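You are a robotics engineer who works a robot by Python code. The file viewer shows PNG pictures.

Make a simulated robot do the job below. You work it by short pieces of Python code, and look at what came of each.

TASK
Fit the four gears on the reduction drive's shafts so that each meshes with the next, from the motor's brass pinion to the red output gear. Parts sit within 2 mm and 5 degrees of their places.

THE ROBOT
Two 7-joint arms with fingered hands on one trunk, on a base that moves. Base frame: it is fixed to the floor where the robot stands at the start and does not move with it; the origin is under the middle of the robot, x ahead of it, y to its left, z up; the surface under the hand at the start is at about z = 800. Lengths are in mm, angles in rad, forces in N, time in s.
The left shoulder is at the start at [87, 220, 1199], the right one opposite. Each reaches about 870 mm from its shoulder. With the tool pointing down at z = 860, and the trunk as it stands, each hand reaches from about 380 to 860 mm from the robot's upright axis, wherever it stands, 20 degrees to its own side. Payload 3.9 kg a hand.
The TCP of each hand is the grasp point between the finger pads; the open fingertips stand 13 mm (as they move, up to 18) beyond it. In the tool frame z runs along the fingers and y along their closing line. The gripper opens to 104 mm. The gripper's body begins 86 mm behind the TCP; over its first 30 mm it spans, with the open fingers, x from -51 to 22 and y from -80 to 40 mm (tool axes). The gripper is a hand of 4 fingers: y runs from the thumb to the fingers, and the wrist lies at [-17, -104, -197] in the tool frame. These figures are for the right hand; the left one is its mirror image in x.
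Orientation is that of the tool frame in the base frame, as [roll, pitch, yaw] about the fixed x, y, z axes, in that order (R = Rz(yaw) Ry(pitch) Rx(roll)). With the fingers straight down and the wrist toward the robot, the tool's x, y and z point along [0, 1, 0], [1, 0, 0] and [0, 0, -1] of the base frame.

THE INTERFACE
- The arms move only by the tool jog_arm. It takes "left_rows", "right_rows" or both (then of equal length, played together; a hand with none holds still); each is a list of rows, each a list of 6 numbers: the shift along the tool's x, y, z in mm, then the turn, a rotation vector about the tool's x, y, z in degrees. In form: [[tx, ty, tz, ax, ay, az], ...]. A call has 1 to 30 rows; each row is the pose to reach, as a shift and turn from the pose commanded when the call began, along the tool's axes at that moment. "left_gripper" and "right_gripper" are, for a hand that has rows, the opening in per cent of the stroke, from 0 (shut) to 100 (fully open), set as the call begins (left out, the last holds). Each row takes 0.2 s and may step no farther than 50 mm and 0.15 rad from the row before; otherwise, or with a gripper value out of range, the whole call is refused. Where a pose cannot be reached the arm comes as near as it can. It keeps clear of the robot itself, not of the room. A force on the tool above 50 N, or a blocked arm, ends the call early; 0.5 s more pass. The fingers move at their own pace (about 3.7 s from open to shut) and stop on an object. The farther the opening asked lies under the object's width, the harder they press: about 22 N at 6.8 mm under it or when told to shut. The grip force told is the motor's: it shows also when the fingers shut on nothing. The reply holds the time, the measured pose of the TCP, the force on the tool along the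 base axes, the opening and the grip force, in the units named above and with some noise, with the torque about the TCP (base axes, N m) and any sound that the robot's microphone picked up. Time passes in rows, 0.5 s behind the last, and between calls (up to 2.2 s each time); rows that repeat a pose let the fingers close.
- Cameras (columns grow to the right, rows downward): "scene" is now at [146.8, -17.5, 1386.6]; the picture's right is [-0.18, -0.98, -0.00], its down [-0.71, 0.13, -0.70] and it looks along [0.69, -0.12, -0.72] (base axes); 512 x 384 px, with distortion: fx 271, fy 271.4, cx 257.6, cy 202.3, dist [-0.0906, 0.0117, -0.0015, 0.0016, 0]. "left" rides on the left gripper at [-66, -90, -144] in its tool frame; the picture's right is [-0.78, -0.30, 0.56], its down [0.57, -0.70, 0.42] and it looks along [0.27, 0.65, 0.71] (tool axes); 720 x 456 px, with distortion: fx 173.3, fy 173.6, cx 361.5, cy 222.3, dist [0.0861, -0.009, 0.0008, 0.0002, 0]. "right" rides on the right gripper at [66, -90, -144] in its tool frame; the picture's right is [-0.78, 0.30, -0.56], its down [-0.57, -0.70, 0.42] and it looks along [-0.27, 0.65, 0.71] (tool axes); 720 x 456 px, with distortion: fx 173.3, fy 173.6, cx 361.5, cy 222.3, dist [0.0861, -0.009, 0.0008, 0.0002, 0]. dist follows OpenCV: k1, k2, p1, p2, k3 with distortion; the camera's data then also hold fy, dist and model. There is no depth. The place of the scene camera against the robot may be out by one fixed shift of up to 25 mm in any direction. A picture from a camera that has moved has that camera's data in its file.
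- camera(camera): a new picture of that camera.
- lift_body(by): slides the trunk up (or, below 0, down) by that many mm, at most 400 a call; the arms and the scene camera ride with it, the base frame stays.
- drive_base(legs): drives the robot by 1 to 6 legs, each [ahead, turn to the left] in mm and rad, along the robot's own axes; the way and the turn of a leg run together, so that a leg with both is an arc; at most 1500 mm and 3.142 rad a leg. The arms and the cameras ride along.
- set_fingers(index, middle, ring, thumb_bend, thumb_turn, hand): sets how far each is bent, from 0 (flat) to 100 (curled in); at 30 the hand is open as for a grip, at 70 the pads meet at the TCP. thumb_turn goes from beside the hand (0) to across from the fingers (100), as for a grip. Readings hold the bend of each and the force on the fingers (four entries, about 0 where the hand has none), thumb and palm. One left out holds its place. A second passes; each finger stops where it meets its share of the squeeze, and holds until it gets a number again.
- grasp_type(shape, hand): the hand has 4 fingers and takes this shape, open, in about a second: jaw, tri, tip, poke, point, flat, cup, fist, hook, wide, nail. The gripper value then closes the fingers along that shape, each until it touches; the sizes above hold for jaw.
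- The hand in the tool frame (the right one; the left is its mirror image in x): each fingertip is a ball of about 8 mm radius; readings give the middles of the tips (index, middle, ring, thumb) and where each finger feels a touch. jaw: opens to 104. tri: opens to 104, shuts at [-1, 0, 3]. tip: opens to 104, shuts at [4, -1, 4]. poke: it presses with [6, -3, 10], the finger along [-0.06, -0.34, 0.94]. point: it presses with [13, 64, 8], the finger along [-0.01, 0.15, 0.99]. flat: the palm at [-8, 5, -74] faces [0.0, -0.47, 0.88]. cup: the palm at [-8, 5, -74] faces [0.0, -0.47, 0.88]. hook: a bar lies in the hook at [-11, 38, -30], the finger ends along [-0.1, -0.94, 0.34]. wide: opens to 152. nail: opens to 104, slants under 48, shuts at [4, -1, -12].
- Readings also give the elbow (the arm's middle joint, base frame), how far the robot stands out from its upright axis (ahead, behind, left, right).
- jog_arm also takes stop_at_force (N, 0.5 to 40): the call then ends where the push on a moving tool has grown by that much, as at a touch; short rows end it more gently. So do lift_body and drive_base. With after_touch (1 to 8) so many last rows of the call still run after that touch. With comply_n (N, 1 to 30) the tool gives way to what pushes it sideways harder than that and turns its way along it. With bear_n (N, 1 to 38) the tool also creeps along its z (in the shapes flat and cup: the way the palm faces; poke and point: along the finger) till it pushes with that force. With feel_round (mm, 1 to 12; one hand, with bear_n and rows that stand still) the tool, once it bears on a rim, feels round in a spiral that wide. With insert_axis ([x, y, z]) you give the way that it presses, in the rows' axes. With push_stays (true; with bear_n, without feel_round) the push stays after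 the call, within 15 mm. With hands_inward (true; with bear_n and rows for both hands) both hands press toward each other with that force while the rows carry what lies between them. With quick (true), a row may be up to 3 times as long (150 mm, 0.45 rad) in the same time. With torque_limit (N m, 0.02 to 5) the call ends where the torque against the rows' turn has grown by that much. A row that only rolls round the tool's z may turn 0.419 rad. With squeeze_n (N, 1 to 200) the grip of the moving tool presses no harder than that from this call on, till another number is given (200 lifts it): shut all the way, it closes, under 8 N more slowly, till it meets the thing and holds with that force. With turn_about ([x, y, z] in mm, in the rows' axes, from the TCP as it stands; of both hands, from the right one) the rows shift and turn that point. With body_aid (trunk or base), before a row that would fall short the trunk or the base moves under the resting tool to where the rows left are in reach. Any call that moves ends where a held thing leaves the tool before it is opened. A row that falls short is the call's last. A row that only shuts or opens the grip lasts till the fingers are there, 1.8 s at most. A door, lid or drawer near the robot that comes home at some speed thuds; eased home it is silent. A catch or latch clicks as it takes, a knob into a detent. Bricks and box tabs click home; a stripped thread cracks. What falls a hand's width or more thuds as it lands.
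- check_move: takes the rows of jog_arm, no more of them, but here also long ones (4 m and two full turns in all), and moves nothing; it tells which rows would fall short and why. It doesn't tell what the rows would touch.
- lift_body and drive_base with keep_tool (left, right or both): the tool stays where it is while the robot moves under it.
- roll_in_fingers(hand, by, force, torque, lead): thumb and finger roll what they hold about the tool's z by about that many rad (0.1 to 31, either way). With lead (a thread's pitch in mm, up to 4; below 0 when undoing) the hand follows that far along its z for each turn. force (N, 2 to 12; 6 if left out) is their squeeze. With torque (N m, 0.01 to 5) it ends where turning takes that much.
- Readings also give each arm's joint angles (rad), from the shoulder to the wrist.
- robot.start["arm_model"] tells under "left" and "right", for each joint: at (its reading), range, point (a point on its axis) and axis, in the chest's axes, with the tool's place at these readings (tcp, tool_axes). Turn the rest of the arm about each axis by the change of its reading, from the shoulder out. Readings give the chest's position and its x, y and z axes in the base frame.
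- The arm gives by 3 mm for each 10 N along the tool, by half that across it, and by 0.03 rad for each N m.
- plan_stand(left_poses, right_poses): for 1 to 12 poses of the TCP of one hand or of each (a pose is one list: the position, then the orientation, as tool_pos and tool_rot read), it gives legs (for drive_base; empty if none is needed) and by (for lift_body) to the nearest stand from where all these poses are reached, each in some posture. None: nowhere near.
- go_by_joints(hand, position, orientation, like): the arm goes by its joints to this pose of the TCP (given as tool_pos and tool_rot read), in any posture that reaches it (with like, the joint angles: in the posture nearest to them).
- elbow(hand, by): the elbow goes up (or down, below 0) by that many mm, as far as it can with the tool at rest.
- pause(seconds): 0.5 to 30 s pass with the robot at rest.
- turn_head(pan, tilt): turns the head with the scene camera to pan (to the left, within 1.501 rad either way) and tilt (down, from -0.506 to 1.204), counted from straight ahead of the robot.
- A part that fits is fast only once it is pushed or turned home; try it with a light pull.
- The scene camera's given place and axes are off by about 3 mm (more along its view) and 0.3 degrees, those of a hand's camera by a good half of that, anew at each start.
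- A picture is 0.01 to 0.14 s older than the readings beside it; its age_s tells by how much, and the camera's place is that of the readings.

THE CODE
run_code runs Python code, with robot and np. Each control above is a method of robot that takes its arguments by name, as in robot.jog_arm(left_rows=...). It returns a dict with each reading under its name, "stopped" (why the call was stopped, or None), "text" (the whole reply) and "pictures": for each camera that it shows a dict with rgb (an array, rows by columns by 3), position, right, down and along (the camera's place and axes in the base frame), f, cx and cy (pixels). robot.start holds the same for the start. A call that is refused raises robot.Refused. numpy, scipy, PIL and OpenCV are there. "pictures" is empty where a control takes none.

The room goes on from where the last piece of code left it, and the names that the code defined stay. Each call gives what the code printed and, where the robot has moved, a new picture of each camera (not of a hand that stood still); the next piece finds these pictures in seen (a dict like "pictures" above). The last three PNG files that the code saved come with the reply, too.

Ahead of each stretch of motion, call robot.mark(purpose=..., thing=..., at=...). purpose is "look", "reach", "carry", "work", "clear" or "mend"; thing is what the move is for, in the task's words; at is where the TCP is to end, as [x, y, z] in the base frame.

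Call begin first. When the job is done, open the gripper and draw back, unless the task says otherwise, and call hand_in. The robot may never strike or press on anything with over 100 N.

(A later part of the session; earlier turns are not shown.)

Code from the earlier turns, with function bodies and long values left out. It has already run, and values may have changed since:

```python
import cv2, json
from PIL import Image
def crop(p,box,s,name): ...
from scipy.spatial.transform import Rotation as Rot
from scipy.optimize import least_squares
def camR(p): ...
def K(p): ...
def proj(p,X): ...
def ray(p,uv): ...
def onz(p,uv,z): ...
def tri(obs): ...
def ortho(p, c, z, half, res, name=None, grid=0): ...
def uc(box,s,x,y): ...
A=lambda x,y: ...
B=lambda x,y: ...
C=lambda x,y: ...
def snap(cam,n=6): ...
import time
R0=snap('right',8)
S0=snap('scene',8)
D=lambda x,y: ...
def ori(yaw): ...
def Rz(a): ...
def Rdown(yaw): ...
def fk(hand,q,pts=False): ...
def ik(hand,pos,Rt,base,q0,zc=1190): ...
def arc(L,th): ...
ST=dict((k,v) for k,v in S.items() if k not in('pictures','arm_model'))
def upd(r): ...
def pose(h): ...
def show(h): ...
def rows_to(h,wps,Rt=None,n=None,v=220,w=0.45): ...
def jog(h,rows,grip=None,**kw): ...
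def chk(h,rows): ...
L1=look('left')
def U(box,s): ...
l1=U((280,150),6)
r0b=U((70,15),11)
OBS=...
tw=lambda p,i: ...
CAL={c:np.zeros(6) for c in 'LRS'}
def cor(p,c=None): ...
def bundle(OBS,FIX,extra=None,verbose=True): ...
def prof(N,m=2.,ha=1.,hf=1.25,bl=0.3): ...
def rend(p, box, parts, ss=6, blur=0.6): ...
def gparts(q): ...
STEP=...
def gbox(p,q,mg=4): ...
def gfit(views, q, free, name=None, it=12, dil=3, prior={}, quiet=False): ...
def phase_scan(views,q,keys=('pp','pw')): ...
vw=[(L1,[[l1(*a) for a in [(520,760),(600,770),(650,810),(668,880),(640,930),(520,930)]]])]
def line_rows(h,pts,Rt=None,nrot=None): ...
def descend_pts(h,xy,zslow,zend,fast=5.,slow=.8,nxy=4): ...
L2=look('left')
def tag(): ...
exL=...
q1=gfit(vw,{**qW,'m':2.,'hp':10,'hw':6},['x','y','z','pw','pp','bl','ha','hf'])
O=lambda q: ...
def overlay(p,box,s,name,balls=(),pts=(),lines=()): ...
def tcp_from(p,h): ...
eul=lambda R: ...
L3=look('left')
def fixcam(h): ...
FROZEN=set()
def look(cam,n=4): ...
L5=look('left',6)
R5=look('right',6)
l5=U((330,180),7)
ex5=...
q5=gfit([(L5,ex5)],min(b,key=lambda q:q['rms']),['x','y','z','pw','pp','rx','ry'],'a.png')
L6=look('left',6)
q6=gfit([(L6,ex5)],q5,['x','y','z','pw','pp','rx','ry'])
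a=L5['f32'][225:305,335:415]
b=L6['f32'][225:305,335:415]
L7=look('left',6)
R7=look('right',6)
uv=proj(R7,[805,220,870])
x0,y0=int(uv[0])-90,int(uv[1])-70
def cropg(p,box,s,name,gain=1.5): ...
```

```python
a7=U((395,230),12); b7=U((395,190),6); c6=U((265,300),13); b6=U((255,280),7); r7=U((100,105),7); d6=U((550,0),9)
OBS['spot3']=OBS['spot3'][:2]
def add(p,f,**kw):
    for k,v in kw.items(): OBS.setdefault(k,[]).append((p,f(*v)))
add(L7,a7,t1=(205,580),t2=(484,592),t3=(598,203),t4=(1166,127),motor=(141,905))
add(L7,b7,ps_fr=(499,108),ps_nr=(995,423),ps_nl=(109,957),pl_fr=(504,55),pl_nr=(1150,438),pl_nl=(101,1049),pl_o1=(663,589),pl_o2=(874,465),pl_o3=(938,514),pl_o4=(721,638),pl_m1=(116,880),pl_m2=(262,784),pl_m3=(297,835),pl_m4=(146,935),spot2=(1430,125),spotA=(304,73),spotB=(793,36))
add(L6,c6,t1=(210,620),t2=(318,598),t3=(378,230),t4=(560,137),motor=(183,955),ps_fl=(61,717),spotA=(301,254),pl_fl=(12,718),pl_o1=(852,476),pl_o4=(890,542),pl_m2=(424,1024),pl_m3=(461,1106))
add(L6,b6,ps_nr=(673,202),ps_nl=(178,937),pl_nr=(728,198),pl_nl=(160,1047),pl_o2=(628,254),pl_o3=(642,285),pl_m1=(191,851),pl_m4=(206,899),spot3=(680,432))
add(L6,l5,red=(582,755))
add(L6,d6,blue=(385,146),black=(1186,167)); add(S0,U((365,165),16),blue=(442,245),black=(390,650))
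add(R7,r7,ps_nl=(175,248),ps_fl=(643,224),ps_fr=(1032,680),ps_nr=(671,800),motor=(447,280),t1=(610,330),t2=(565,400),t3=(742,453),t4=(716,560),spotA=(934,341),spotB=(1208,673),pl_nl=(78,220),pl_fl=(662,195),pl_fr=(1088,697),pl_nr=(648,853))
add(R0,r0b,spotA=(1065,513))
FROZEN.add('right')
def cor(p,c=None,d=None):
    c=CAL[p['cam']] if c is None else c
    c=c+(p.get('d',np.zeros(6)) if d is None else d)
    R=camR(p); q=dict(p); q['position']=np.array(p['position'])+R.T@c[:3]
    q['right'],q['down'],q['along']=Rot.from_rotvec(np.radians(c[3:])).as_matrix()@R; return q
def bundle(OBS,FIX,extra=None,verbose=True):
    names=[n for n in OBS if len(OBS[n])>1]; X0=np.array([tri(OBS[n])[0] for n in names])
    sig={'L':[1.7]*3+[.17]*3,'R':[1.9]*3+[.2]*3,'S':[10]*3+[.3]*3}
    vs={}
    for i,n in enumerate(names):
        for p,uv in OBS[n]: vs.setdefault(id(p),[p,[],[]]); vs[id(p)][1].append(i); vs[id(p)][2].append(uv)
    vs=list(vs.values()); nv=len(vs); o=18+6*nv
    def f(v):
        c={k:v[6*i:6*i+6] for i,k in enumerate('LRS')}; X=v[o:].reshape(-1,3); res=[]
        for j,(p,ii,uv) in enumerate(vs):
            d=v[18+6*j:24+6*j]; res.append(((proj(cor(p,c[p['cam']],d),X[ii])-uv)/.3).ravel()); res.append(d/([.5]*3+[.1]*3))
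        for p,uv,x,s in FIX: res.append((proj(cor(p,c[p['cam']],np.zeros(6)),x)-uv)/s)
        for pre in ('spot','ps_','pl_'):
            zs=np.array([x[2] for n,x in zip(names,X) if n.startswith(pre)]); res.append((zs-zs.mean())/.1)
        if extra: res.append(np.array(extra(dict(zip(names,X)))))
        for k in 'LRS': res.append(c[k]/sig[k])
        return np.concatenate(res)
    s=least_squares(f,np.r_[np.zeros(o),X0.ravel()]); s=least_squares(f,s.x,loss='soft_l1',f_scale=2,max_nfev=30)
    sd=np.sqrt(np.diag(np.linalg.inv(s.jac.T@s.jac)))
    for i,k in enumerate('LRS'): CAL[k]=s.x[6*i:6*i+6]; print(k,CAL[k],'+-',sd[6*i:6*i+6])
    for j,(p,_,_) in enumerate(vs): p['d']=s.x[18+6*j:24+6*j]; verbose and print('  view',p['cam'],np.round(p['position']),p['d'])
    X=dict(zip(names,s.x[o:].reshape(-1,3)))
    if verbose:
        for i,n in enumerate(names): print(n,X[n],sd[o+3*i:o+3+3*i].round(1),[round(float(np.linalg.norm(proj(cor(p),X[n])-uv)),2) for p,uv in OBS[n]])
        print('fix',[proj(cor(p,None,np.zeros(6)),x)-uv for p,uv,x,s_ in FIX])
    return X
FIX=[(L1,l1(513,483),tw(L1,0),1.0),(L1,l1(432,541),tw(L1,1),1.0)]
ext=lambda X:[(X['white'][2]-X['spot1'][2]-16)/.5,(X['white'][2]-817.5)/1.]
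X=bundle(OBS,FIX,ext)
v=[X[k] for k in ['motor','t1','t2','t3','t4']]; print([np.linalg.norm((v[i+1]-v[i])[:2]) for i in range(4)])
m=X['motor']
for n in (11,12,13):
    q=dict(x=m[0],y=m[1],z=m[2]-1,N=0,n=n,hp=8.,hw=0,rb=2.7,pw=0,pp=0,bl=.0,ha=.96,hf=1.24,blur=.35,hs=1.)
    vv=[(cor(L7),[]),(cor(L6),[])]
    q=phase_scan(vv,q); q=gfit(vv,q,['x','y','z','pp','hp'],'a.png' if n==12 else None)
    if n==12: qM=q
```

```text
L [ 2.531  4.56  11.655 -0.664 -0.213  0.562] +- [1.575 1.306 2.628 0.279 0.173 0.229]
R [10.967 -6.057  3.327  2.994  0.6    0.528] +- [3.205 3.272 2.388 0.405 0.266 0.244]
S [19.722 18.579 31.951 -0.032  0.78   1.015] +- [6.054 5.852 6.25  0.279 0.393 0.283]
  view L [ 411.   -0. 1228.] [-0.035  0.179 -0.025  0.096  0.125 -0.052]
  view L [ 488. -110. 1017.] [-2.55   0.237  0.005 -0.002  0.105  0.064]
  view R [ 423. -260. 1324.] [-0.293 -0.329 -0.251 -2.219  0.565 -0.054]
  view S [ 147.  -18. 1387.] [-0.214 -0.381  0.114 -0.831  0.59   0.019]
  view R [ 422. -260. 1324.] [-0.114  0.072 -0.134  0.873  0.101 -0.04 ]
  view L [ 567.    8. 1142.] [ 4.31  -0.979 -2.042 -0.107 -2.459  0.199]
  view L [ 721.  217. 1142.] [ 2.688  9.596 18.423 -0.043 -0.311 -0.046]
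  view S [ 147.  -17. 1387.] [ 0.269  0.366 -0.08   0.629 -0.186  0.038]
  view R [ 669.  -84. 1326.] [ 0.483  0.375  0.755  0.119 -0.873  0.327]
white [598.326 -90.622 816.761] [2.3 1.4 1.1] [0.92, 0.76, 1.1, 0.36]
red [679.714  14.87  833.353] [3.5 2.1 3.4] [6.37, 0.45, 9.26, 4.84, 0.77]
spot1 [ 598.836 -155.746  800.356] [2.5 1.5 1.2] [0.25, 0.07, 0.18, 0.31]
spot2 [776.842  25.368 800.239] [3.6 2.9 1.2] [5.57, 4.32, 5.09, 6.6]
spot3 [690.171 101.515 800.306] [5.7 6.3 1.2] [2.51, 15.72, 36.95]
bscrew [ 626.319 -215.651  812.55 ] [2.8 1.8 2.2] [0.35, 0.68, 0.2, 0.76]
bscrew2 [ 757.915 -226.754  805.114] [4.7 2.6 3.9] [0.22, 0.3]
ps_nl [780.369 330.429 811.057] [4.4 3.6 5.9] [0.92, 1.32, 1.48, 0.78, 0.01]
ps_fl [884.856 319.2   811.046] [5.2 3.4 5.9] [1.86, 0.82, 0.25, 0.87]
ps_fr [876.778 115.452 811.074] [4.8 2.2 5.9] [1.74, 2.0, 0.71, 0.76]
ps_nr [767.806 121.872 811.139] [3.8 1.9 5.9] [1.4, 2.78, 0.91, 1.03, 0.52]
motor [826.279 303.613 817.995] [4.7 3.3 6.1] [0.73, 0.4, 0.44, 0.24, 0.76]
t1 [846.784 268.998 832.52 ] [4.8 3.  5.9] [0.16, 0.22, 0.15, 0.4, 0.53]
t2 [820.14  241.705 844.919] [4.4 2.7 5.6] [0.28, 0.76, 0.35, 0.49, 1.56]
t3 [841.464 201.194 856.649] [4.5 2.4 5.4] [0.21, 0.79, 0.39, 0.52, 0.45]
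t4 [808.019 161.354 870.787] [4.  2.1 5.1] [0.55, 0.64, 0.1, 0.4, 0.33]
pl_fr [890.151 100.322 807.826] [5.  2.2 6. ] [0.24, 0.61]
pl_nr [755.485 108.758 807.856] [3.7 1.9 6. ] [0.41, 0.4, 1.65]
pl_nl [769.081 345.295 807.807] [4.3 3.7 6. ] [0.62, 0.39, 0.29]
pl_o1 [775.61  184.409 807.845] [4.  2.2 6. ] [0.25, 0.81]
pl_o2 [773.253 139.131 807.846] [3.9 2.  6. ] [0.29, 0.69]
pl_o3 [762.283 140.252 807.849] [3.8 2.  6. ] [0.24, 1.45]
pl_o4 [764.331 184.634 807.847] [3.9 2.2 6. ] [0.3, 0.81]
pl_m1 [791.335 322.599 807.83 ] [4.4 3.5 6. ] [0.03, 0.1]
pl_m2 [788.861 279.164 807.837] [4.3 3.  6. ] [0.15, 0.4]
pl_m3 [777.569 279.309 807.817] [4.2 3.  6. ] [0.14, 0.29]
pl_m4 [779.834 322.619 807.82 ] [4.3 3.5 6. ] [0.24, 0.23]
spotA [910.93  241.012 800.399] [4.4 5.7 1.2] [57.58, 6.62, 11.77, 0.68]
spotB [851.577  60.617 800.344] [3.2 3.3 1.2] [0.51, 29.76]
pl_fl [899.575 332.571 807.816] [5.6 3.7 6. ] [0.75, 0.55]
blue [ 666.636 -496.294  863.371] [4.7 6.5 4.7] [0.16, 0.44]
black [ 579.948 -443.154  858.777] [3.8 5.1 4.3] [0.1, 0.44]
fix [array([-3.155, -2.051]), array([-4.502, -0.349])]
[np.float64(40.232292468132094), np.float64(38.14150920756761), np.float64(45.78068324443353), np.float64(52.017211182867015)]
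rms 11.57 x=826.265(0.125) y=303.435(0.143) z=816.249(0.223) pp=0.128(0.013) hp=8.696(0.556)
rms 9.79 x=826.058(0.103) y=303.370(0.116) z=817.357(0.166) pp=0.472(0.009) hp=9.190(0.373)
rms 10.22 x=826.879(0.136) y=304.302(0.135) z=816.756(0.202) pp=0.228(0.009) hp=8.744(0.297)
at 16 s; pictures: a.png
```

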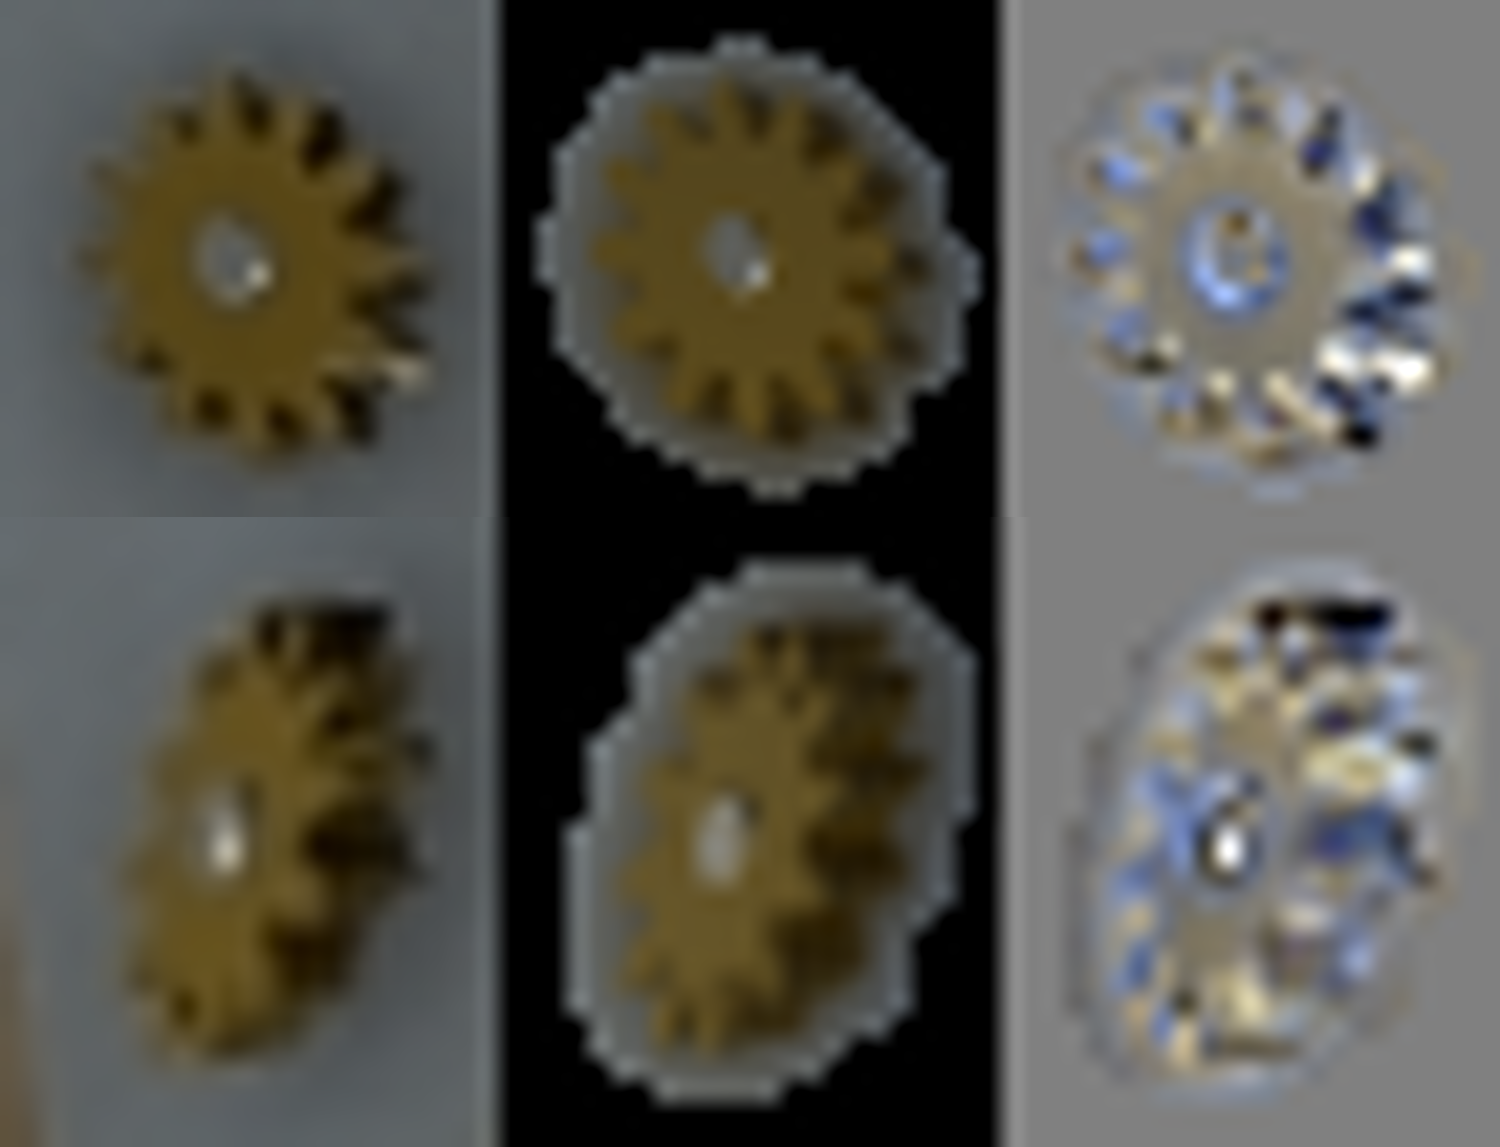

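```python
for n in [k for k in OBS if k.startswith('spot')]:
    P=np.array([onz(p,uv,802) for p,uv in OBS[n]]); print(n,[(p['cam'],x[:2].round()) for (p,_),x in zip(OBS[n],P)])
allsp=[(p,uv) for n in list(OBS) if n.startswith('spot') for p,uv in OBS.pop(n)]
cl=[]
for p,uv in allsp:
    x=onz(p,uv,802)
    for c in cl:
        if np.linalg.norm(c[0]-x)<15: c[1].append((p,uv)); break
    else: cl.append([x,[(p,uv)]])
for i,c in enumerate(cl): OBS['spot%d'%(i+1)]=c[1]
X=bundle(OBS,FIX,ext)
v=[X[k] for k in ['motor','t1','t2','t3','t4']]; print([np.linalg.norm((v[i+1]-v[i])[:2]) for i in range(4)])
m=X['motor']
vv=[(cor(L7),[]),(cor(L6),[])]
qM=gfit(vv,dict(qM,x=m[0],y=m[1],z=m[2]-1),['x','y','z','pp','hp','m','rb'],'a.png')
```

```text
spot1 [('L', array([ 595., -158.])), ('R', array([ 601., -155.])), ('L', array([ 595., -158.])), ('S', array([ 603., -156.]))]
spot2 [('L', array([765.,  11.])), ('R', array([770.,  15.])), ('S', array([775.,  16.])), ('L', array([764.,  12.]))]
spot3 [('L', array([681.,  99.])), ('R', array([686., 101.])), ('L', array([754., 188.]))]
spotA [('L', array([938., 120.])), ('L', array([950., 301.])), ('R', array([952., 305.])), ('R', array([952., 303.]))]
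spotB [('L', array([849.,  43.])), ('R', array([942., 125.]))]
L [-0.744  0.305  1.211 -0.027  0.012  0.107] +- [0.735 0.759 1.077 0.111 0.104 0.097]
R [ 0.618  1.439 -1.136  0.321  0.073 -0.039] +- [1.244 1.299 1.403 0.133 0.128 0.113]
S [ 2.551  5.287  8.994  0.048 -0.104  0.102] +- [2.944 3.265 2.59  0.234 0.209 0.138]
  view L [ 411.   -0. 1228.] [-0.013 -0.038  0.08  -0.005  0.01   0.02 ]
  view L [ 488. -110. 1017.] [-0.207  0.003 -0.009  0.008  0.04  -0.034]
  view R [ 423. -260. 1324.] [ 0.012  0.125 -0.02   0.033 -0.003  0.019]
  view S [ 147.  -18. 1387.] [-0.032 -0.014 -0.017 -0.012  0.026 -0.005]
  view R [ 422. -260. 1324.] [ 0.117  0.048 -0.132 -0.002  0.073 -0.057]
  view L [ 567.    8. 1142.] [ 0.043 -0.107  0.033 -0.012 -0.025 -0.014]
  view S [ 147.  -17. 1387.] [ 0.039  0.026  0.038  0.017 -0.038  0.016]
  view L [ 721.  217. 1142.] [ 0.074  0.133  0.01  -0.006 -0.015  0.065]
  view R [ 669.  -84. 1326.] [-0.086 -0.079  0.076  0.032 -0.049  0.027]
white [597.345 -90.444 817.533] [1.1 0.8 0.9] [0.03, 0.09, 0.17, 0.05]
red [697.954  30.523 823.255] [1.3 0.9 1.4] [0.09, 0.11, 0.12, 0.11, 0.19]
bscrew [ 623.914 -218.098  814.504] [1.4 1.1 1.6] [0.15, 0.12, 0.05, 0.18]
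bscrew2 [ 750.105 -224.889  813.953] [3.5 2.  3.2] [0.06, 0.06]
ps_nl [765.535 319.436 863.266] [1.2 1.1 1. ] [0.28, 0.53, 0.3, 0.06, 0.4]
ps_fl [865.669 315.065 863.269] [1.4 1.2 1. ] [0.08, 0.05, 0.15, 0.07]
ps_fr [855.523 119.159 863.275] [1.3 0.9 1. ] [0.16, 0.15, 0.12, 0.08]
ps_nr [755.35  123.832 863.263] [1.1 0.9 1. ] [0.12, 0.31, 0.2, 0.17, 0.33]
motor [806.392 292.192 874.037] [1.3 1.1 1.2] [0.14, 0.25, 0.08, 0.08, 0.42]
t1 [825.313 260.13  887.395] [1.3 1.  1.2] [0.15, 0.23, 0.05, 0.1, 0.57]
t2 [801.78  235.236 896.39 ] [1.2 1.  1.2] [0.33, 0.51, 0.55, 0.29, 1.61]
t3 [821.57  197.741 906.937] [1.2 0.9 1.1] [0.56, 0.44, 0.46, 0.25, 0.3]
t4 [791.815 160.459 917.289] [1.1 0.9 1. ] [0.19, 0.27, 0.17, 0.58, 0.18]
pl_fr [866.23  106.67  862.885] [1.3 1.  1.1] [0.22, 0.29]
pl_nr [743.507 113.131 862.863] [1.1 0.9 1.1] [0.31, 0.41, 0.38]
pl_nl [754.565 331.062 862.886] [1.2 1.1 1.1] [0.18, 0.29, 0.25]
pl_o1 [761.25  182.485 862.906] [1.1 0.9 1.1] [0.1, 0.32]
pl_o2 [759.262 141.256 862.896] [1.1 0.9 1.1] [0.07, 0.1]
pl_o3 [749.334 142.223 862.913] [1.1 0.9 1.1] [0.16, 0.7]
pl_o4 [750.976 182.532 862.902] [1.1 0.9 1.1] [0.05, 0.17]
pl_m1 [775.05  310.098 862.913] [1.2 1.1 1.1] [0.41, 0.51]
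pl_m2 [772.94  269.678 862.911] [1.2 1.  1.1] [0.21, 0.48]
pl_m3 [762.619 269.626 862.883] [1.2 1.  1.1] [0.14, 0.34]
pl_m4 [764.512 309.895 862.898] [1.2 1.1 1.1] [0.03, 0.05]
pl_fl [876.879 325.194 862.889] [1.5 1.3 1.1] [0.36, 0.3]
blue [ 701.899 -555.156  821.608] [2.1 4.  2.6] [0.02, 0.04]
black [ 601.223 -487.162  821.257] [1.6 3.  2.3] [0.05, 0.1]
spot1 [ 596.707 -157.252  801.517] [1.1 0.9 0.9] [0.14, 0.2, 0.15, 0.07]
spot2 [765.91   12.209 801.509] [1.2 1.  0.9] [0.13, 0.15, 0.19, 0.08]
spot3 [682.471 100.011 801.515] [1.2 1.1 0.9] [0.03, 0.01]
spot5 [939.255 120.178 801.519] [1.5 1.1 0.9] [0.09, 0.11]
spot6 [949.175 300.337 801.519] [1.7 1.4 0.9] [0.27, 0.08, 0.15]
fix [array([ 0.353, -0.466]), array([-0.182,  0.666])]
[np.float64(37.22840534745798), np.float64(34.25602932462415), np.float64(42.397533290101414), np.float64(47.69967613889353)]
code9:7: RuntimeWarning: invalid value encountered in scalar divide
  def half(r): return (np.pi*m/2-bl)/(2*rp)+inv(al)-inv(np.arccos(min(1,rb/r)))
code9:17: RuntimeWarning: invalid value encountered in cast
  px=lambda X:np.round((((proj(p,X)-[x0,y0])+.5)*ss-.5)*16).astype(np.int32)
rms 19.08 x=807.687(0.334) y=292.387(0.331) z=870.630(0.388) pp=0.473(690.350) hp=8.900(11505.831) m=0.000(862.937) rb=4.108(0.208)
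at 16 s; pictures: a.png
```

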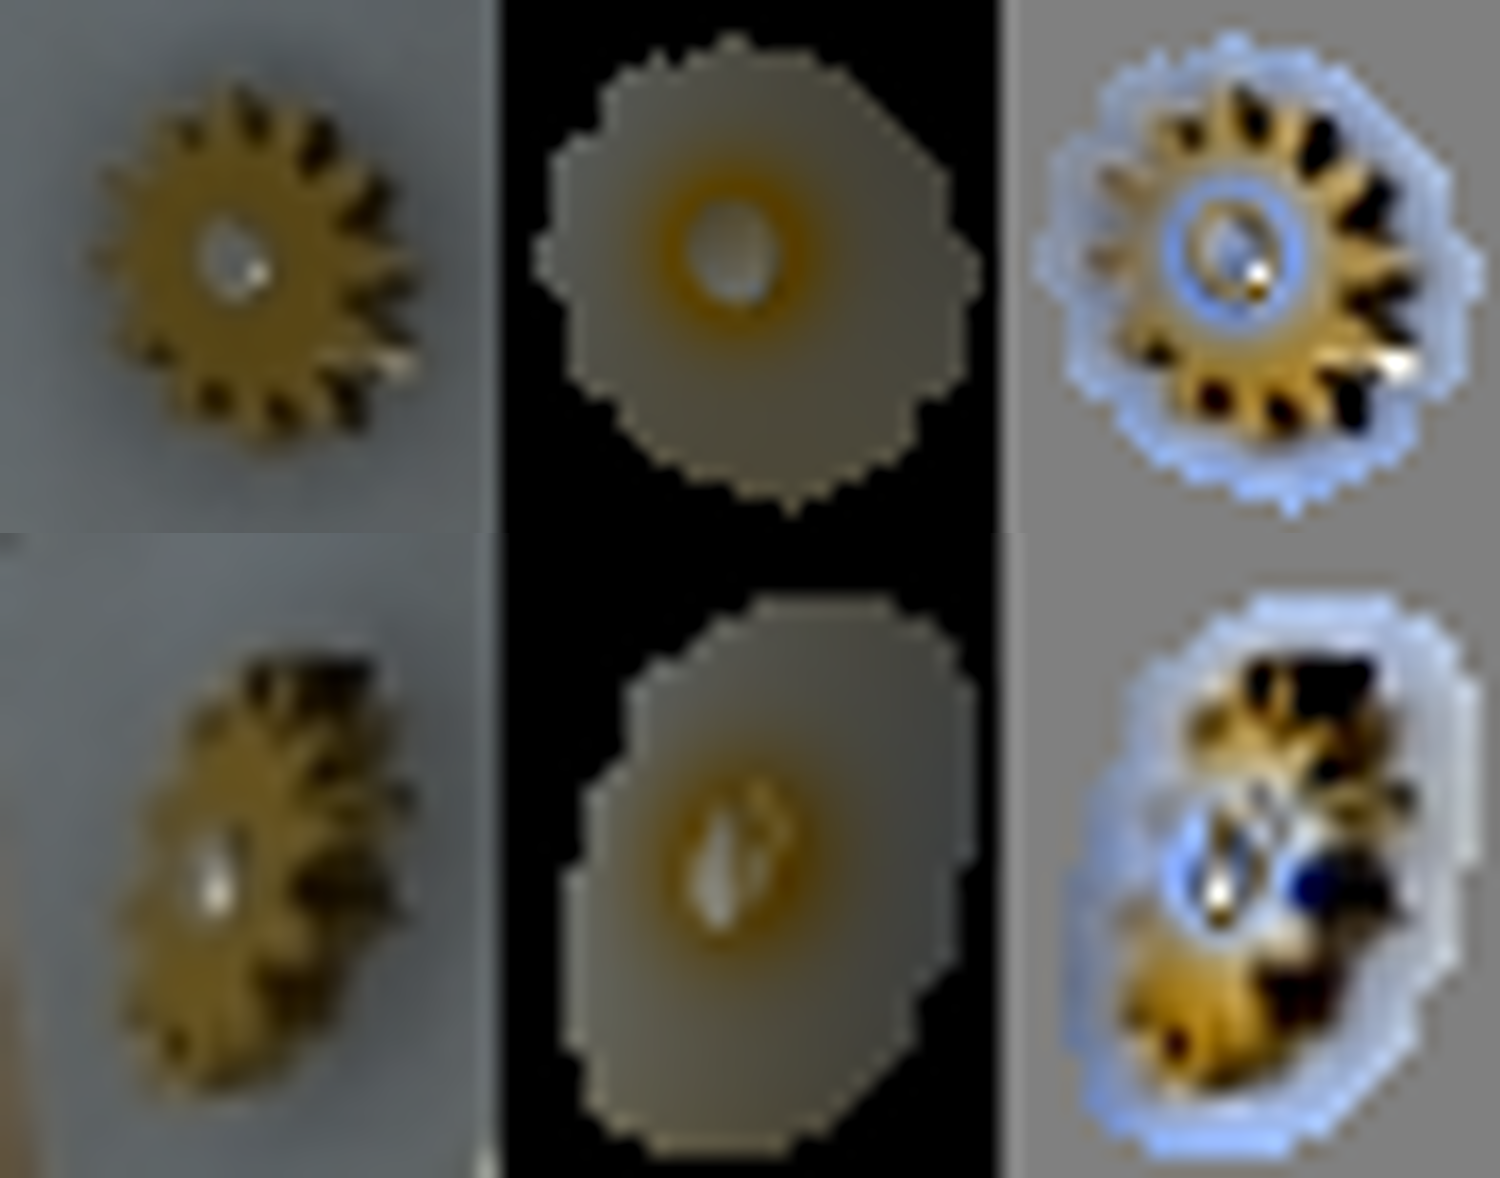

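```python
qM=dict(x=m[0],y=m[1],z=m[2]-1,N=0,n=12,hp=8.,hw=0,rb=2.7,pw=0,pp=.472,bl=.0,ha=.96,hf=1.24,blur=.35,hs=1.,m=2.)
qM=gfit(vv,qM,['x','y','z','pp','hp','rb'])
for v_ in vv+[(cor(R7),[])]: gfit([v_],qM,['x','y','pp','blur'])
rr=U((120,50),11)
exR=[[rr(*a) for a in [(250,450),(330,600),(400,625),(470,620),(500,580),(480,500),(400,420)]],[rr(*a) for a in [(600,450),(610,530),(670,590),(690,660),(770,700),(850,690),(900,450)]]]
fr=['x','y','z','pw','pp','rx','ry']
def gpose(q): return O(q),Rot.from_rotvec([q.get('rx',0),q.get('ry',0),0]).as_matrix()@Rz(q['pw'])
def toq(q,o,R):
    z=R[:,2]; ax=np.cross([0,0,1],z); s=np.linalg.norm(ax); rv=ax/max(s,1e-9)*np.arcsin(s)
    Rr=Rot.from_rotvec(rv).as_matrix().T@R; pw=np.arctan2(Rr[1,0],Rr[0,0])
    return dict(q,x=o[0],y=o[1],z=o[2],rx=rv[0],ry=rv[1],pw=pw,pp=q['pp']-q['pw']+pw)
def inhand(q,p):
    o,R=gpose(q); return p['Rt'].T@(o-p['tcp']),p['Rt'].T@R
def carry(q,pa,pb):
    o,R=inhand(q,pa); return toq(q,pb['tcp']+pb['Rt']@o,pb['Rt']@R)
def pih(q,p):
    o,R=inhand(q,p); print('   in tool',o,'tilt/turn deg',np.degrees(Rot.from_matrix(R@Rdown(0)).as_rotvec()))
res=[]
for Lv,Rv in((L5,R5),(L7,R7)):
    q=carry(q5,L5,Lv)
    qa=gfit([(cor(Lv),ex5)],q,fr,it=20); pih(qa,Lv)
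    qb=gfit([(cor(Rv),exR)],dict(qa,blur=.8),['x','y','blur']); qb=gfit([(cor(Rv),exR)],qb,['x','y','pw','pp','rx','ry'],'b.png'); pih(qb,Lv)
    qc=gfit([(cor(Lv),ex5),(cor(Rv),exR)],dict(qa,blur=.55),fr,'a.png'); pih(qc,Lv); res.append((qa,qb,qc))
```

```text
rms 8.20 x=806.281(0.080) y=292.115(0.088) z=873.369(0.137) pp=0.475(0.006) hp=8.119(0.220) rb=2.518(0.135)
rms 8.08 x=806.231(0.099) y=292.057(0.097) pp=0.475(0.008) blur=0.485(0.060)
rms 7.45 x=806.293(0.129) y=292.116(0.117) pp=0.476(0.010) blur=0.551(0.051)
rms 4.45 x=806.025(0.118) y=291.824(0.139) pp=0.464(0.012) blur=0.839(0.076)
rms 11.30 x=677.211(0.121) y=25.659(0.076) z=995.326(0.177) pw=0.078(0.005) pp=0.325(0.008) rx=-0.096(0.008) ry=-0.204(0.010)
   in tool [ 1.185 -4.401  5.256] tilt/turn deg [-11.055  -2.868 -32.264]
rms 11.73 x=676.964(0.223) y=22.744(0.191) blur=0.889(0.127)
rms 11.39 x=676.991(0.231) y=22.900(0.196) pw=0.067(0.015) pp=0.321(0.018) rx=-0.093(0.019) ry=-0.229(0.018)
   in tool [-1.357 -3.305  5.275] tilt/turn deg [-12.45   -2.361 -31.642]
rms 12.04 x=678.685(0.124) y=25.720(0.098) z=993.256(0.178) pw=0.072(0.008) pp=0.323(0.008) rx=-0.103(0.012) ry=-0.175(0.010)
   in tool [ 1.918 -3.188  7.366] tilt/turn deg [ -9.502  -3.589 -31.985]
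rms 13.37 x=819.338(0.145) y=267.956(0.099) z=995.659(0.201) pw=0.378(0.006) pp=0.633(0.009) rx=-0.047(0.010) ry=-0.252(0.012)
   in tool [ 0.669 -4.872  4.503] tilt/turn deg [-12.452  -4.238 -30.836]
rms 11.12 x=819.974(0.185) y=266.236(0.216) blur=0.849(0.119)
rms 10.95 x=819.571(0.245) y=266.085(0.238) pw=0.432(0.019) pp=0.713(0.021) rx=-0.054(0.020) ry=-0.177(0.023)
   in tool [-1.139 -4.34   4.507] tilt/turn deg [ -8.038  -4.357 -34.03 ]
rms 12.55 x=820.845(0.117) y=268.624(0.099) z=993.355(0.164) pw=0.392(0.006) pp=0.648(0.009) rx=-0.041(0.010) ry=-0.213(0.010)
   in tool [ 1.556 -3.562  6.853] tilt/turn deg [-10.246  -3.7   -31.705]
at 16 s; pictures: b.png, a.png
```

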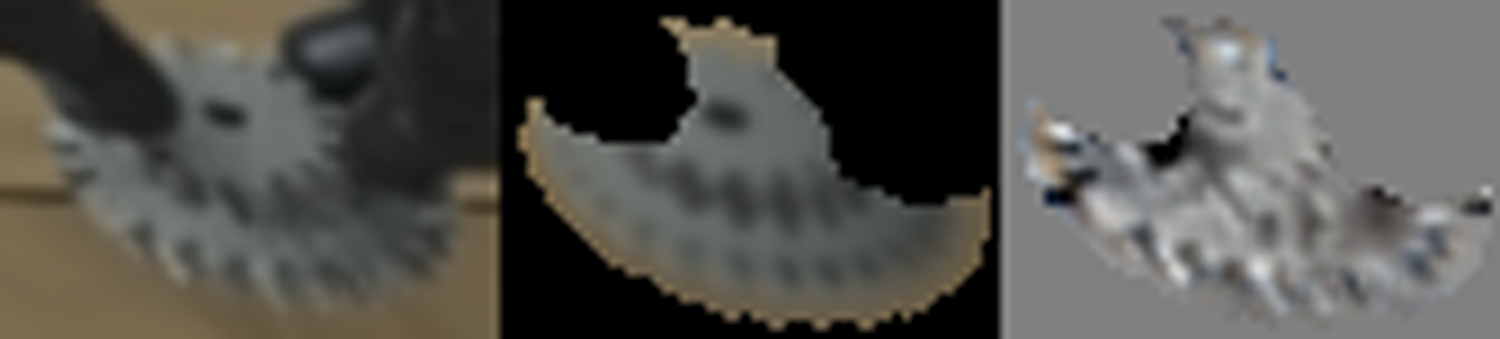

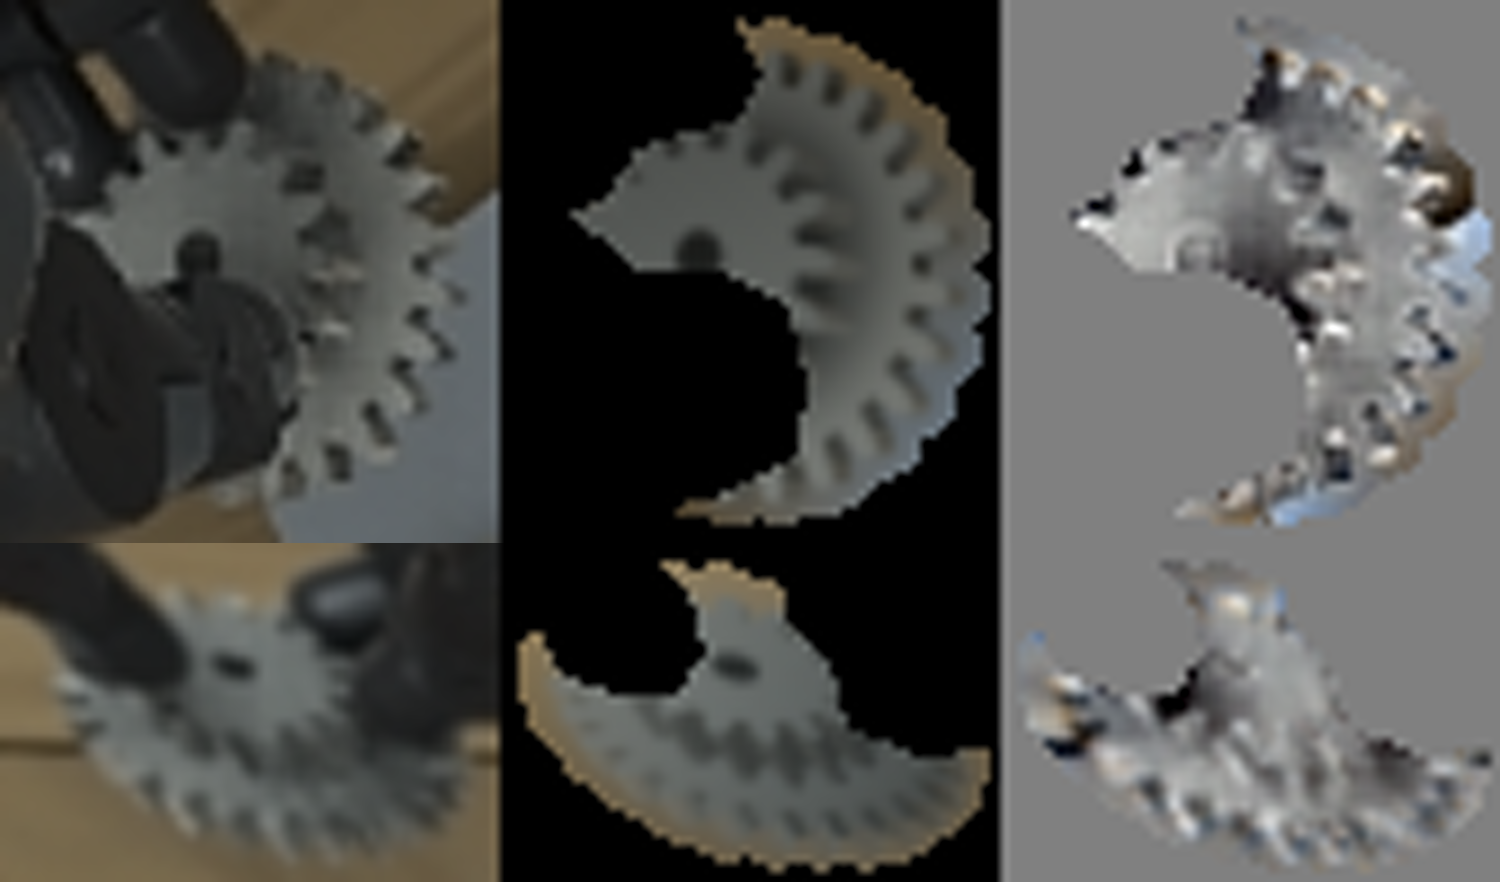

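```python
NS=10
def rend(p,box,parts,ss=6,blur=.6,sharp=0.):
    x0,y0,x1,y1=box; H,W=(y1-y0)*ss,(x1-x0)*ss
    lab=np.zeros((H,W),np.int32); NF=NS*len(parts)+1; T=[np.r_[1,np.zeros(NF-1)]]
    px=lambda X:np.round((((proj(p,X)-[x0,y0])+.5)*ss-.5)*16).astype(np.int32)
    cam=np.array(p['position'])
    for j,g in enumerate(parts):
        P=g['prof']@Rz(g['ph'])[:2,:2].T; n=len(P)
        top=g['o']+np.c_[P,np.full(n,g['z1'])]@g['R'].T; bot=g['o']+np.c_[P,np.full(n,g['z0'])]@g['R'].T
        tp,bp=px(top),px(bot)
        if g['z1']>g['z0']:
            e=np.roll(P,-1,0)-P; nn=np.c_[e[:,1],-e[:,0],np.zeros(n)]; nn/=np.linalg.norm(nn,axis=1)[:,None]; nw=nn@g['R'].T
            mid=(top+np.roll(top,-1,0))/2; vis=((cam-mid)*nw).sum(1)>0
            rr=np.linalg.norm(P+e/2,axis=1); rr=(rr-rr.mean())/2; an=np.arctan2(nw[:,1],nw[:,0])
            ff=np.c_[np.ones(n),np.cos(an),np.sin(an),rr,np.cos(3*an),np.sin(3*an),np.cos(5*an),np.sin(5*an),rr*rr]
            for i in np.argsort(-np.linalg.norm(mid-cam,axis=1)):
                if vis[i]:
                    f=np.zeros(NF); f[1+NS*j+1:1+NS*j+NS]=ff[i]; T.append(f); k=(i+1)%n
                    cv2.fillConvexPoly(lab,np.array([tp[i],tp[k],bp[k],bp[i]]),len(T)-1,8,4)
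        f=np.zeros(NF); f[1+NS*j]=1; T.append(f); cv2.fillPoly(lab,[tp],len(T)-1,8,4)
    import scipy.sparse as sp
    h,w=y1-y0,x1-x0; idx=((np.arange(H)//ss)[:,None]*w+(np.arange(W)//ss)[None]).ravel()
    C=sp.coo_matrix((np.full(H*W,1/ss**2,np.float32),(idx,lab.ravel())),shape=(h*w,len(T))).tocsr()
    F=(C@np.array(T,np.float32)).reshape(h,w,NF)
    if blur>0.05: F=cv2.GaussianBlur(F,(7,7),blur)
    if sharp: F=F+sharp*(F-cv2.GaussianBlur(F,(7,7),1.0))
    return F
STEP['sharp']=.1
def gfit(views,q,free,name=None,it=14,dil=3,prior={},quiet=False,sp_=8.):
    q=dict(q); V=[]
    for p,ex in views:
        box=gbox(p,q); x0,y0,x1,y1=box
        F=rend(p,box,gparts(q)); m=cv2.dilate((F[...,0]<.5).astype(np.uint8),cv2.getStructuringElement(cv2.MORPH_ELLIPSE,(2*dil+1,2*dil+1)))
        for e in ex: cv2.fillPoly(m,[np.round((np.array(e)-[x0,y0])*16).astype(np.int32)],0,8,4)
        m=m>0; yy,xx=np.nonzero(m); s_=max(sp_,np.sqrt(m.sum())/5)
        B=np.array([np.exp(-((xx-a)**2+(yy-b)**2)/(2*(.7*s_)**2)) for a in np.arange(0,x1-x0+s_/2,s_) for b in np.arange(0,y1-y0+s_/2,s_)]).T
        V.append((p,box,m,p['f32'][y0:y1,x0:x1],B[:,B.sum(0)>8]))
    def res(q,img=False):
        out=[];ims=[]
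        for p,box,m,I,B in V:
            bl,sh=PSF[p['cam']]
            if 'blur' in free: bl=q['blur']
            if 'sharp' in free: sh=q.get('sharp',0)
            F=rend(p,box,gparts(q),blur=bl,sharp=sh)[m].astype(float)
            ks=[0,1,2]+([1+NS,2+NS] if q['N'] else [])
            Am=np.hstack([F]+[F[:,k:k+1]*B for k in ks]); lam=np.r_[np.full(F.shape[1],.3),np.full(Am.shape[1]-F.shape[1],.6)]
            lam[[0]+[1+NS*j+k for j in range(F.shape[1]//NS) for k in (0,1)]]=1e-3
            c=np.linalg.solve(Am.T@Am+np.diag(lam),Am.T@I[m]); e=Am@c-I[m]
            lum=e.mean(1,keepdims=True); out.append((lum+CW*(e-lum)).ravel())
            if img:
                M=np.zeros_like(I); M[m]=Am@c; g=min(4,170/np.percentile(I[m],97)); ims.append(np.hstack([I*g,M*g,128+3*(I-M)*m[...,None]]))
        return ims if img else np.concatenate(out)
    r=res(q); sd={}
    for _ in range(it if free else 0):
        s=1.5*np.sqrt(np.mean(r**2)); w=1/np.sqrt(1+(r/s)**2)
        J=np.array([(res({**q,k:q.get(k,0)+STEP[k]})-res({**q,k:q.get(k,0)-STEP[k]}))/2 for k in free]).T*w[:,None]
        Hs=J.T@J; g=J.T@(r*w)
        for k,(mu,sg) in prior.items():
            i=free.index(k); a=2*s*STEP[k]/sg; Hs[i,i]+=a*a; g[i]+=a*2*s*(q.get(k,0)-mu)/sg
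        d=-np.linalg.solve(Hs+1e-6*np.eye(len(free)),g); d*=min(1,8/np.abs(d).max())
        best=None
        for k_ in (1,2.5):
            qn={**q,**{k:q.get(k,0)+k_*x*STEP[k] for k,x in zip(free,d)}}; rn=res(qn); c_=np.log1p((rn/s)**2).sum()+sum((2*(qn[k]-mu)/sg)**2 for k,(mu,sg) in prior.items())
            if best is None or c_<best[0]: best=(c_,qn,rn)
        _,q,r=best
        sd={k:v*STEP[k]*s*2 for k,v in zip(free,np.sqrt(np.diag(np.linalg.inv(Hs+1e-6*np.eye(len(free))))))}
        if np.abs(d).max()<.06: break
    if q.get('rg'):
        o=O(q)+q['rg']*q['dir']; q.update(x=o[0],y=o[1],z=o[2],rg=0.)
    q['rms']=float(np.sqrt(np.mean(r**2)))
    if free and not quiet: print('rms %.2f z=%.2f '%(q['rms'],q['z'])+' '.join('%s=%.3f(%.3f)'%(k,q[k],sd[k]) for k in free))
    if name:
        ims=[cv2.resize(np.clip(i,0,255).astype(np.uint8),(1500,int(1500*i.shape[0]/i.shape[1])),interpolation=cv2.INTER_CUBIC) for i in res(q,True)]
        Image.fromarray(np.vstack(ims)).save(name)
    return q
_gp=gparts
def gparts(q):
    if q.get('rg'):
        o=O(q)+q['rg']*q['dir']; q=dict(q,x=o[0],y=o[1],z=o[2])
    return _gp(q)
STEP['rg']=1.2; STEP['rx']=STEP['ry']=.02
def fit1(p,ex,q,free=('x','y','rg','pw','pp','rx','ry'),**kw):
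    c=cor(p); d=O(q)-c['position']; return gfit([(c,ex)],dict(q,dir=d/np.linalg.norm(d),rg=0.),list(free),**kw)
PSF={'L':(.45,.5),'R':(.85,0),'S':(.6,0)}; CW=2.
t=time.time()
q=fit1(L1,vw[0][1],dict(q1,x=597.3,y=-90.4,z=817.6,blur=.45,sharp=.5),['x','y','rg','pw','pp','hp','hw','bl','ha','hf','blur','sharp','rb'],name='a.png'); print(time.time()-t)
PSF['L']=(q['blur'],q['sharp']); qF=q
q=fit1(L1,vw[0][1],qF)
for p in (L2,L3): q=fit1(p,exL,qF,name='b.png')
```

```text
rms 6.22 z=817.74 x=597.325(0.029) y=-90.442(0.027) rg=0.000(0.437) pw=0.083(0.001) pp=0.335(0.002) hp=9.985(0.081) hw=8.871(0.482) bl=0.043(0.047) ha=0.964(0.035) hf=1.179(0.028) blur=0.506(0.026) sharp=1.159(0.290) rb=3.002(0.056)
3.1604204177856445
rms 6.16 z=817.77 x=597.308(0.027) y=-90.438(0.028) rg=0.000(0.329) pw=0.083(0.002) pp=0.335(0.002) rx=-0.001(0.004) ry=-0.001(0.004)
rms 6.05 z=817.97 x=596.131(0.037) y=-90.986(0.029) rg=0.000(0.379) pw=0.079(0.003) pp=0.335(0.003) rx=-0.003(0.005) ry=-0.006(0.005)
rms 6.70 z=817.85 x=596.258(0.039) y=-90.867(0.034) rg=0.000(0.385) pw=0.077(0.003) pp=0.333(0.003) rx=-0.016(0.006) ry=-0.007(0.005)
at 16 s; pictures: a.png, b.png
```

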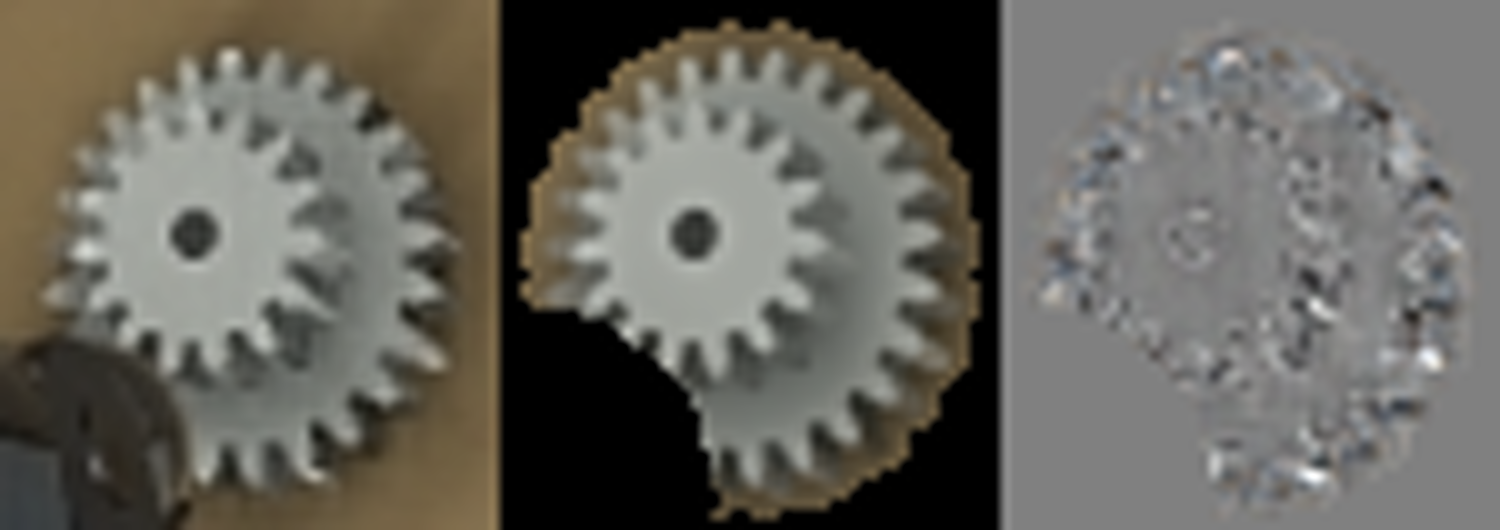

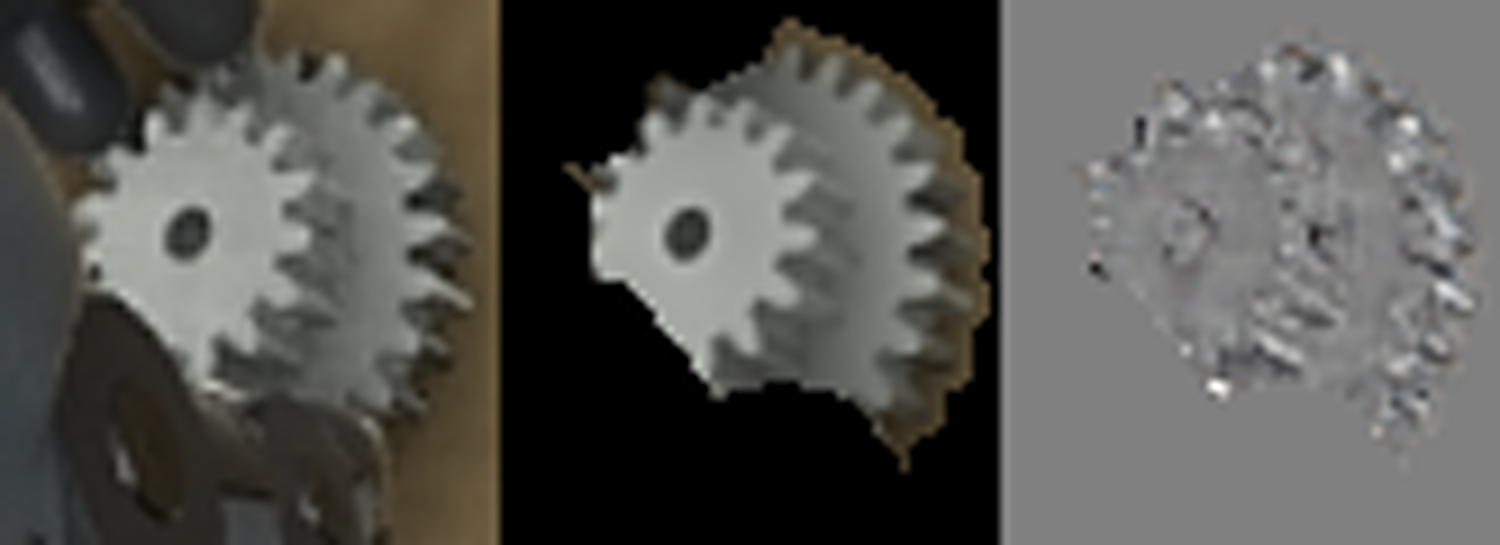

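```python
ext=lambda X:[(X['white'][2]-X['spot1'][2]-18)/.7,(X['white'][2]-817.8)/.7]
X=bundle(OBS,FIX,ext,verbose=False)
for k in ['motor','t1','t2','t3','t4','pl_nr','spot1','white','red','blue','black']: print(k,X[k])
SH=dict(hp=10.,hw=8.,bl=.04,ha=.964,hf=1.19,rb=3.0,m=2.)
qa={**res[0][0],**SH}; IH=[]
for Lv,Rv in((L5,R5),(L6,None),(L7,R7)):
    q=carry(qa,L5,Lv)
    qa_=fit1(Lv,ex5,q,name='a.png'); pih(qa_,Lv); IH.append(inhand(qa_,Lv))
    if Rv:
        qb=fit1(Rv,exR,qa_,['x','y']);qb=fit1(Rv,exR,dict(qb,blur=.85,sharp=0.),['x','y','pw','pp','rx','ry','blur','sharp'],name='b.png'); pih(qb,Lv)
qH=qa_
m=X['motor']; vv=[(cor(L7),[]),(cor(L6),[])]
qM=gfit(vv,dict(qM,bl=.04,ha=.964,hf=1.19),['x','y','z','pp','hp','rb'])
```

```text
L [-0.617  0.395  1.726 -0.022  0.013  0.105] +- [0.732 0.758 1.068 0.111 0.104 0.097]
R [ 0.624  1.416 -0.953  0.336  0.065 -0.032] +- [1.245 1.3   1.387 0.134 0.128 0.112]
S [ 2.74   5.153  9.404  0.075 -0.09   0.11 ] +- [2.936 3.272 2.601 0.235 0.208 0.138]
motor [806.839 292.493 873.241]
t1 [825.772 260.391 886.623]
t2 [802.202 235.459 895.649]
t3 [822.008 197.927 906.213]
t4 [792.217 160.613 916.59 ]
pl_nr [743.887 113.253 862.056]
spot1 [ 597.101 -157.399  800.461]
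white [597.078 -90.544 817.968]
red [698.188  30.503 822.665]
blue [ 702.14  -555.238  821.048]
black [ 601.454 -487.282  820.695]
rms 5.43 z=993.77 x=678.289(0.047) y=25.756(0.036) rg=0.000(0.344) pw=0.077(0.003) pp=0.322(0.004) rx=-0.091(0.005) ry=-0.232(0.006)
   in tool [ 1.767 -3.539  6.838] tilt/turn deg [-12.581  -2.235 -32.172]
rms 6.23 z=993.77 x=678.017(0.148) y=24.167(0.118)
rms 5.59 z=993.77 x=678.125(0.127) y=24.202(0.092) pw=0.065(0.008) pp=0.317(0.008) rx=-0.086(0.012) ry=-0.248(0.012) blur=1.034(0.074) sharp=5.013(1.637)
   in tool [ 0.317 -2.957  6.847] tilt/turn deg [-13.429  -1.697 -31.486]
rms 5.33 z=993.34 x=678.355(0.041) y=25.548(0.034) rg=0.000(0.339) pw=0.081(0.003) pp=0.327(0.004) rx=-0.086(0.006) ry=-0.235(0.006)
   in tool [ 1.574 -3.481  6.871] tilt/turn deg [-12.581  -2.004 -32.215]
rms 6.24 z=992.86 x=821.106(0.051) y=268.904(0.043) rg=0.000(0.366) pw=0.399(0.003) pp=0.652(0.005) rx=-0.007(0.007) ry=-0.253(0.007)
   in tool [ 1.871 -3.364  7.359] tilt/turn deg [-12.776  -2.079 -32.011]
rms 6.25 z=992.86 x=821.199(0.122) y=269.074(0.140)
rms 6.02 z=992.86 x=821.272(0.105) y=269.040(0.111) pw=0.387(0.008) pp=0.633(0.009) rx=-0.023(0.013) ry=-0.263(0.010) blur=0.865(0.096) sharp=1.713(0.996)
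   in tool [ 2.031 -3.223  7.364] tilt/turn deg [-13.226  -2.954 -31.327]
rms 7.20 z=873.06 x=806.505(0.063) y=292.280(0.067) z=873.062(0.112) pp=0.479(0.004) hp=7.878(0.204) rb=3.497(0.121)
at 16 s; pictures: a.png, b.png
```

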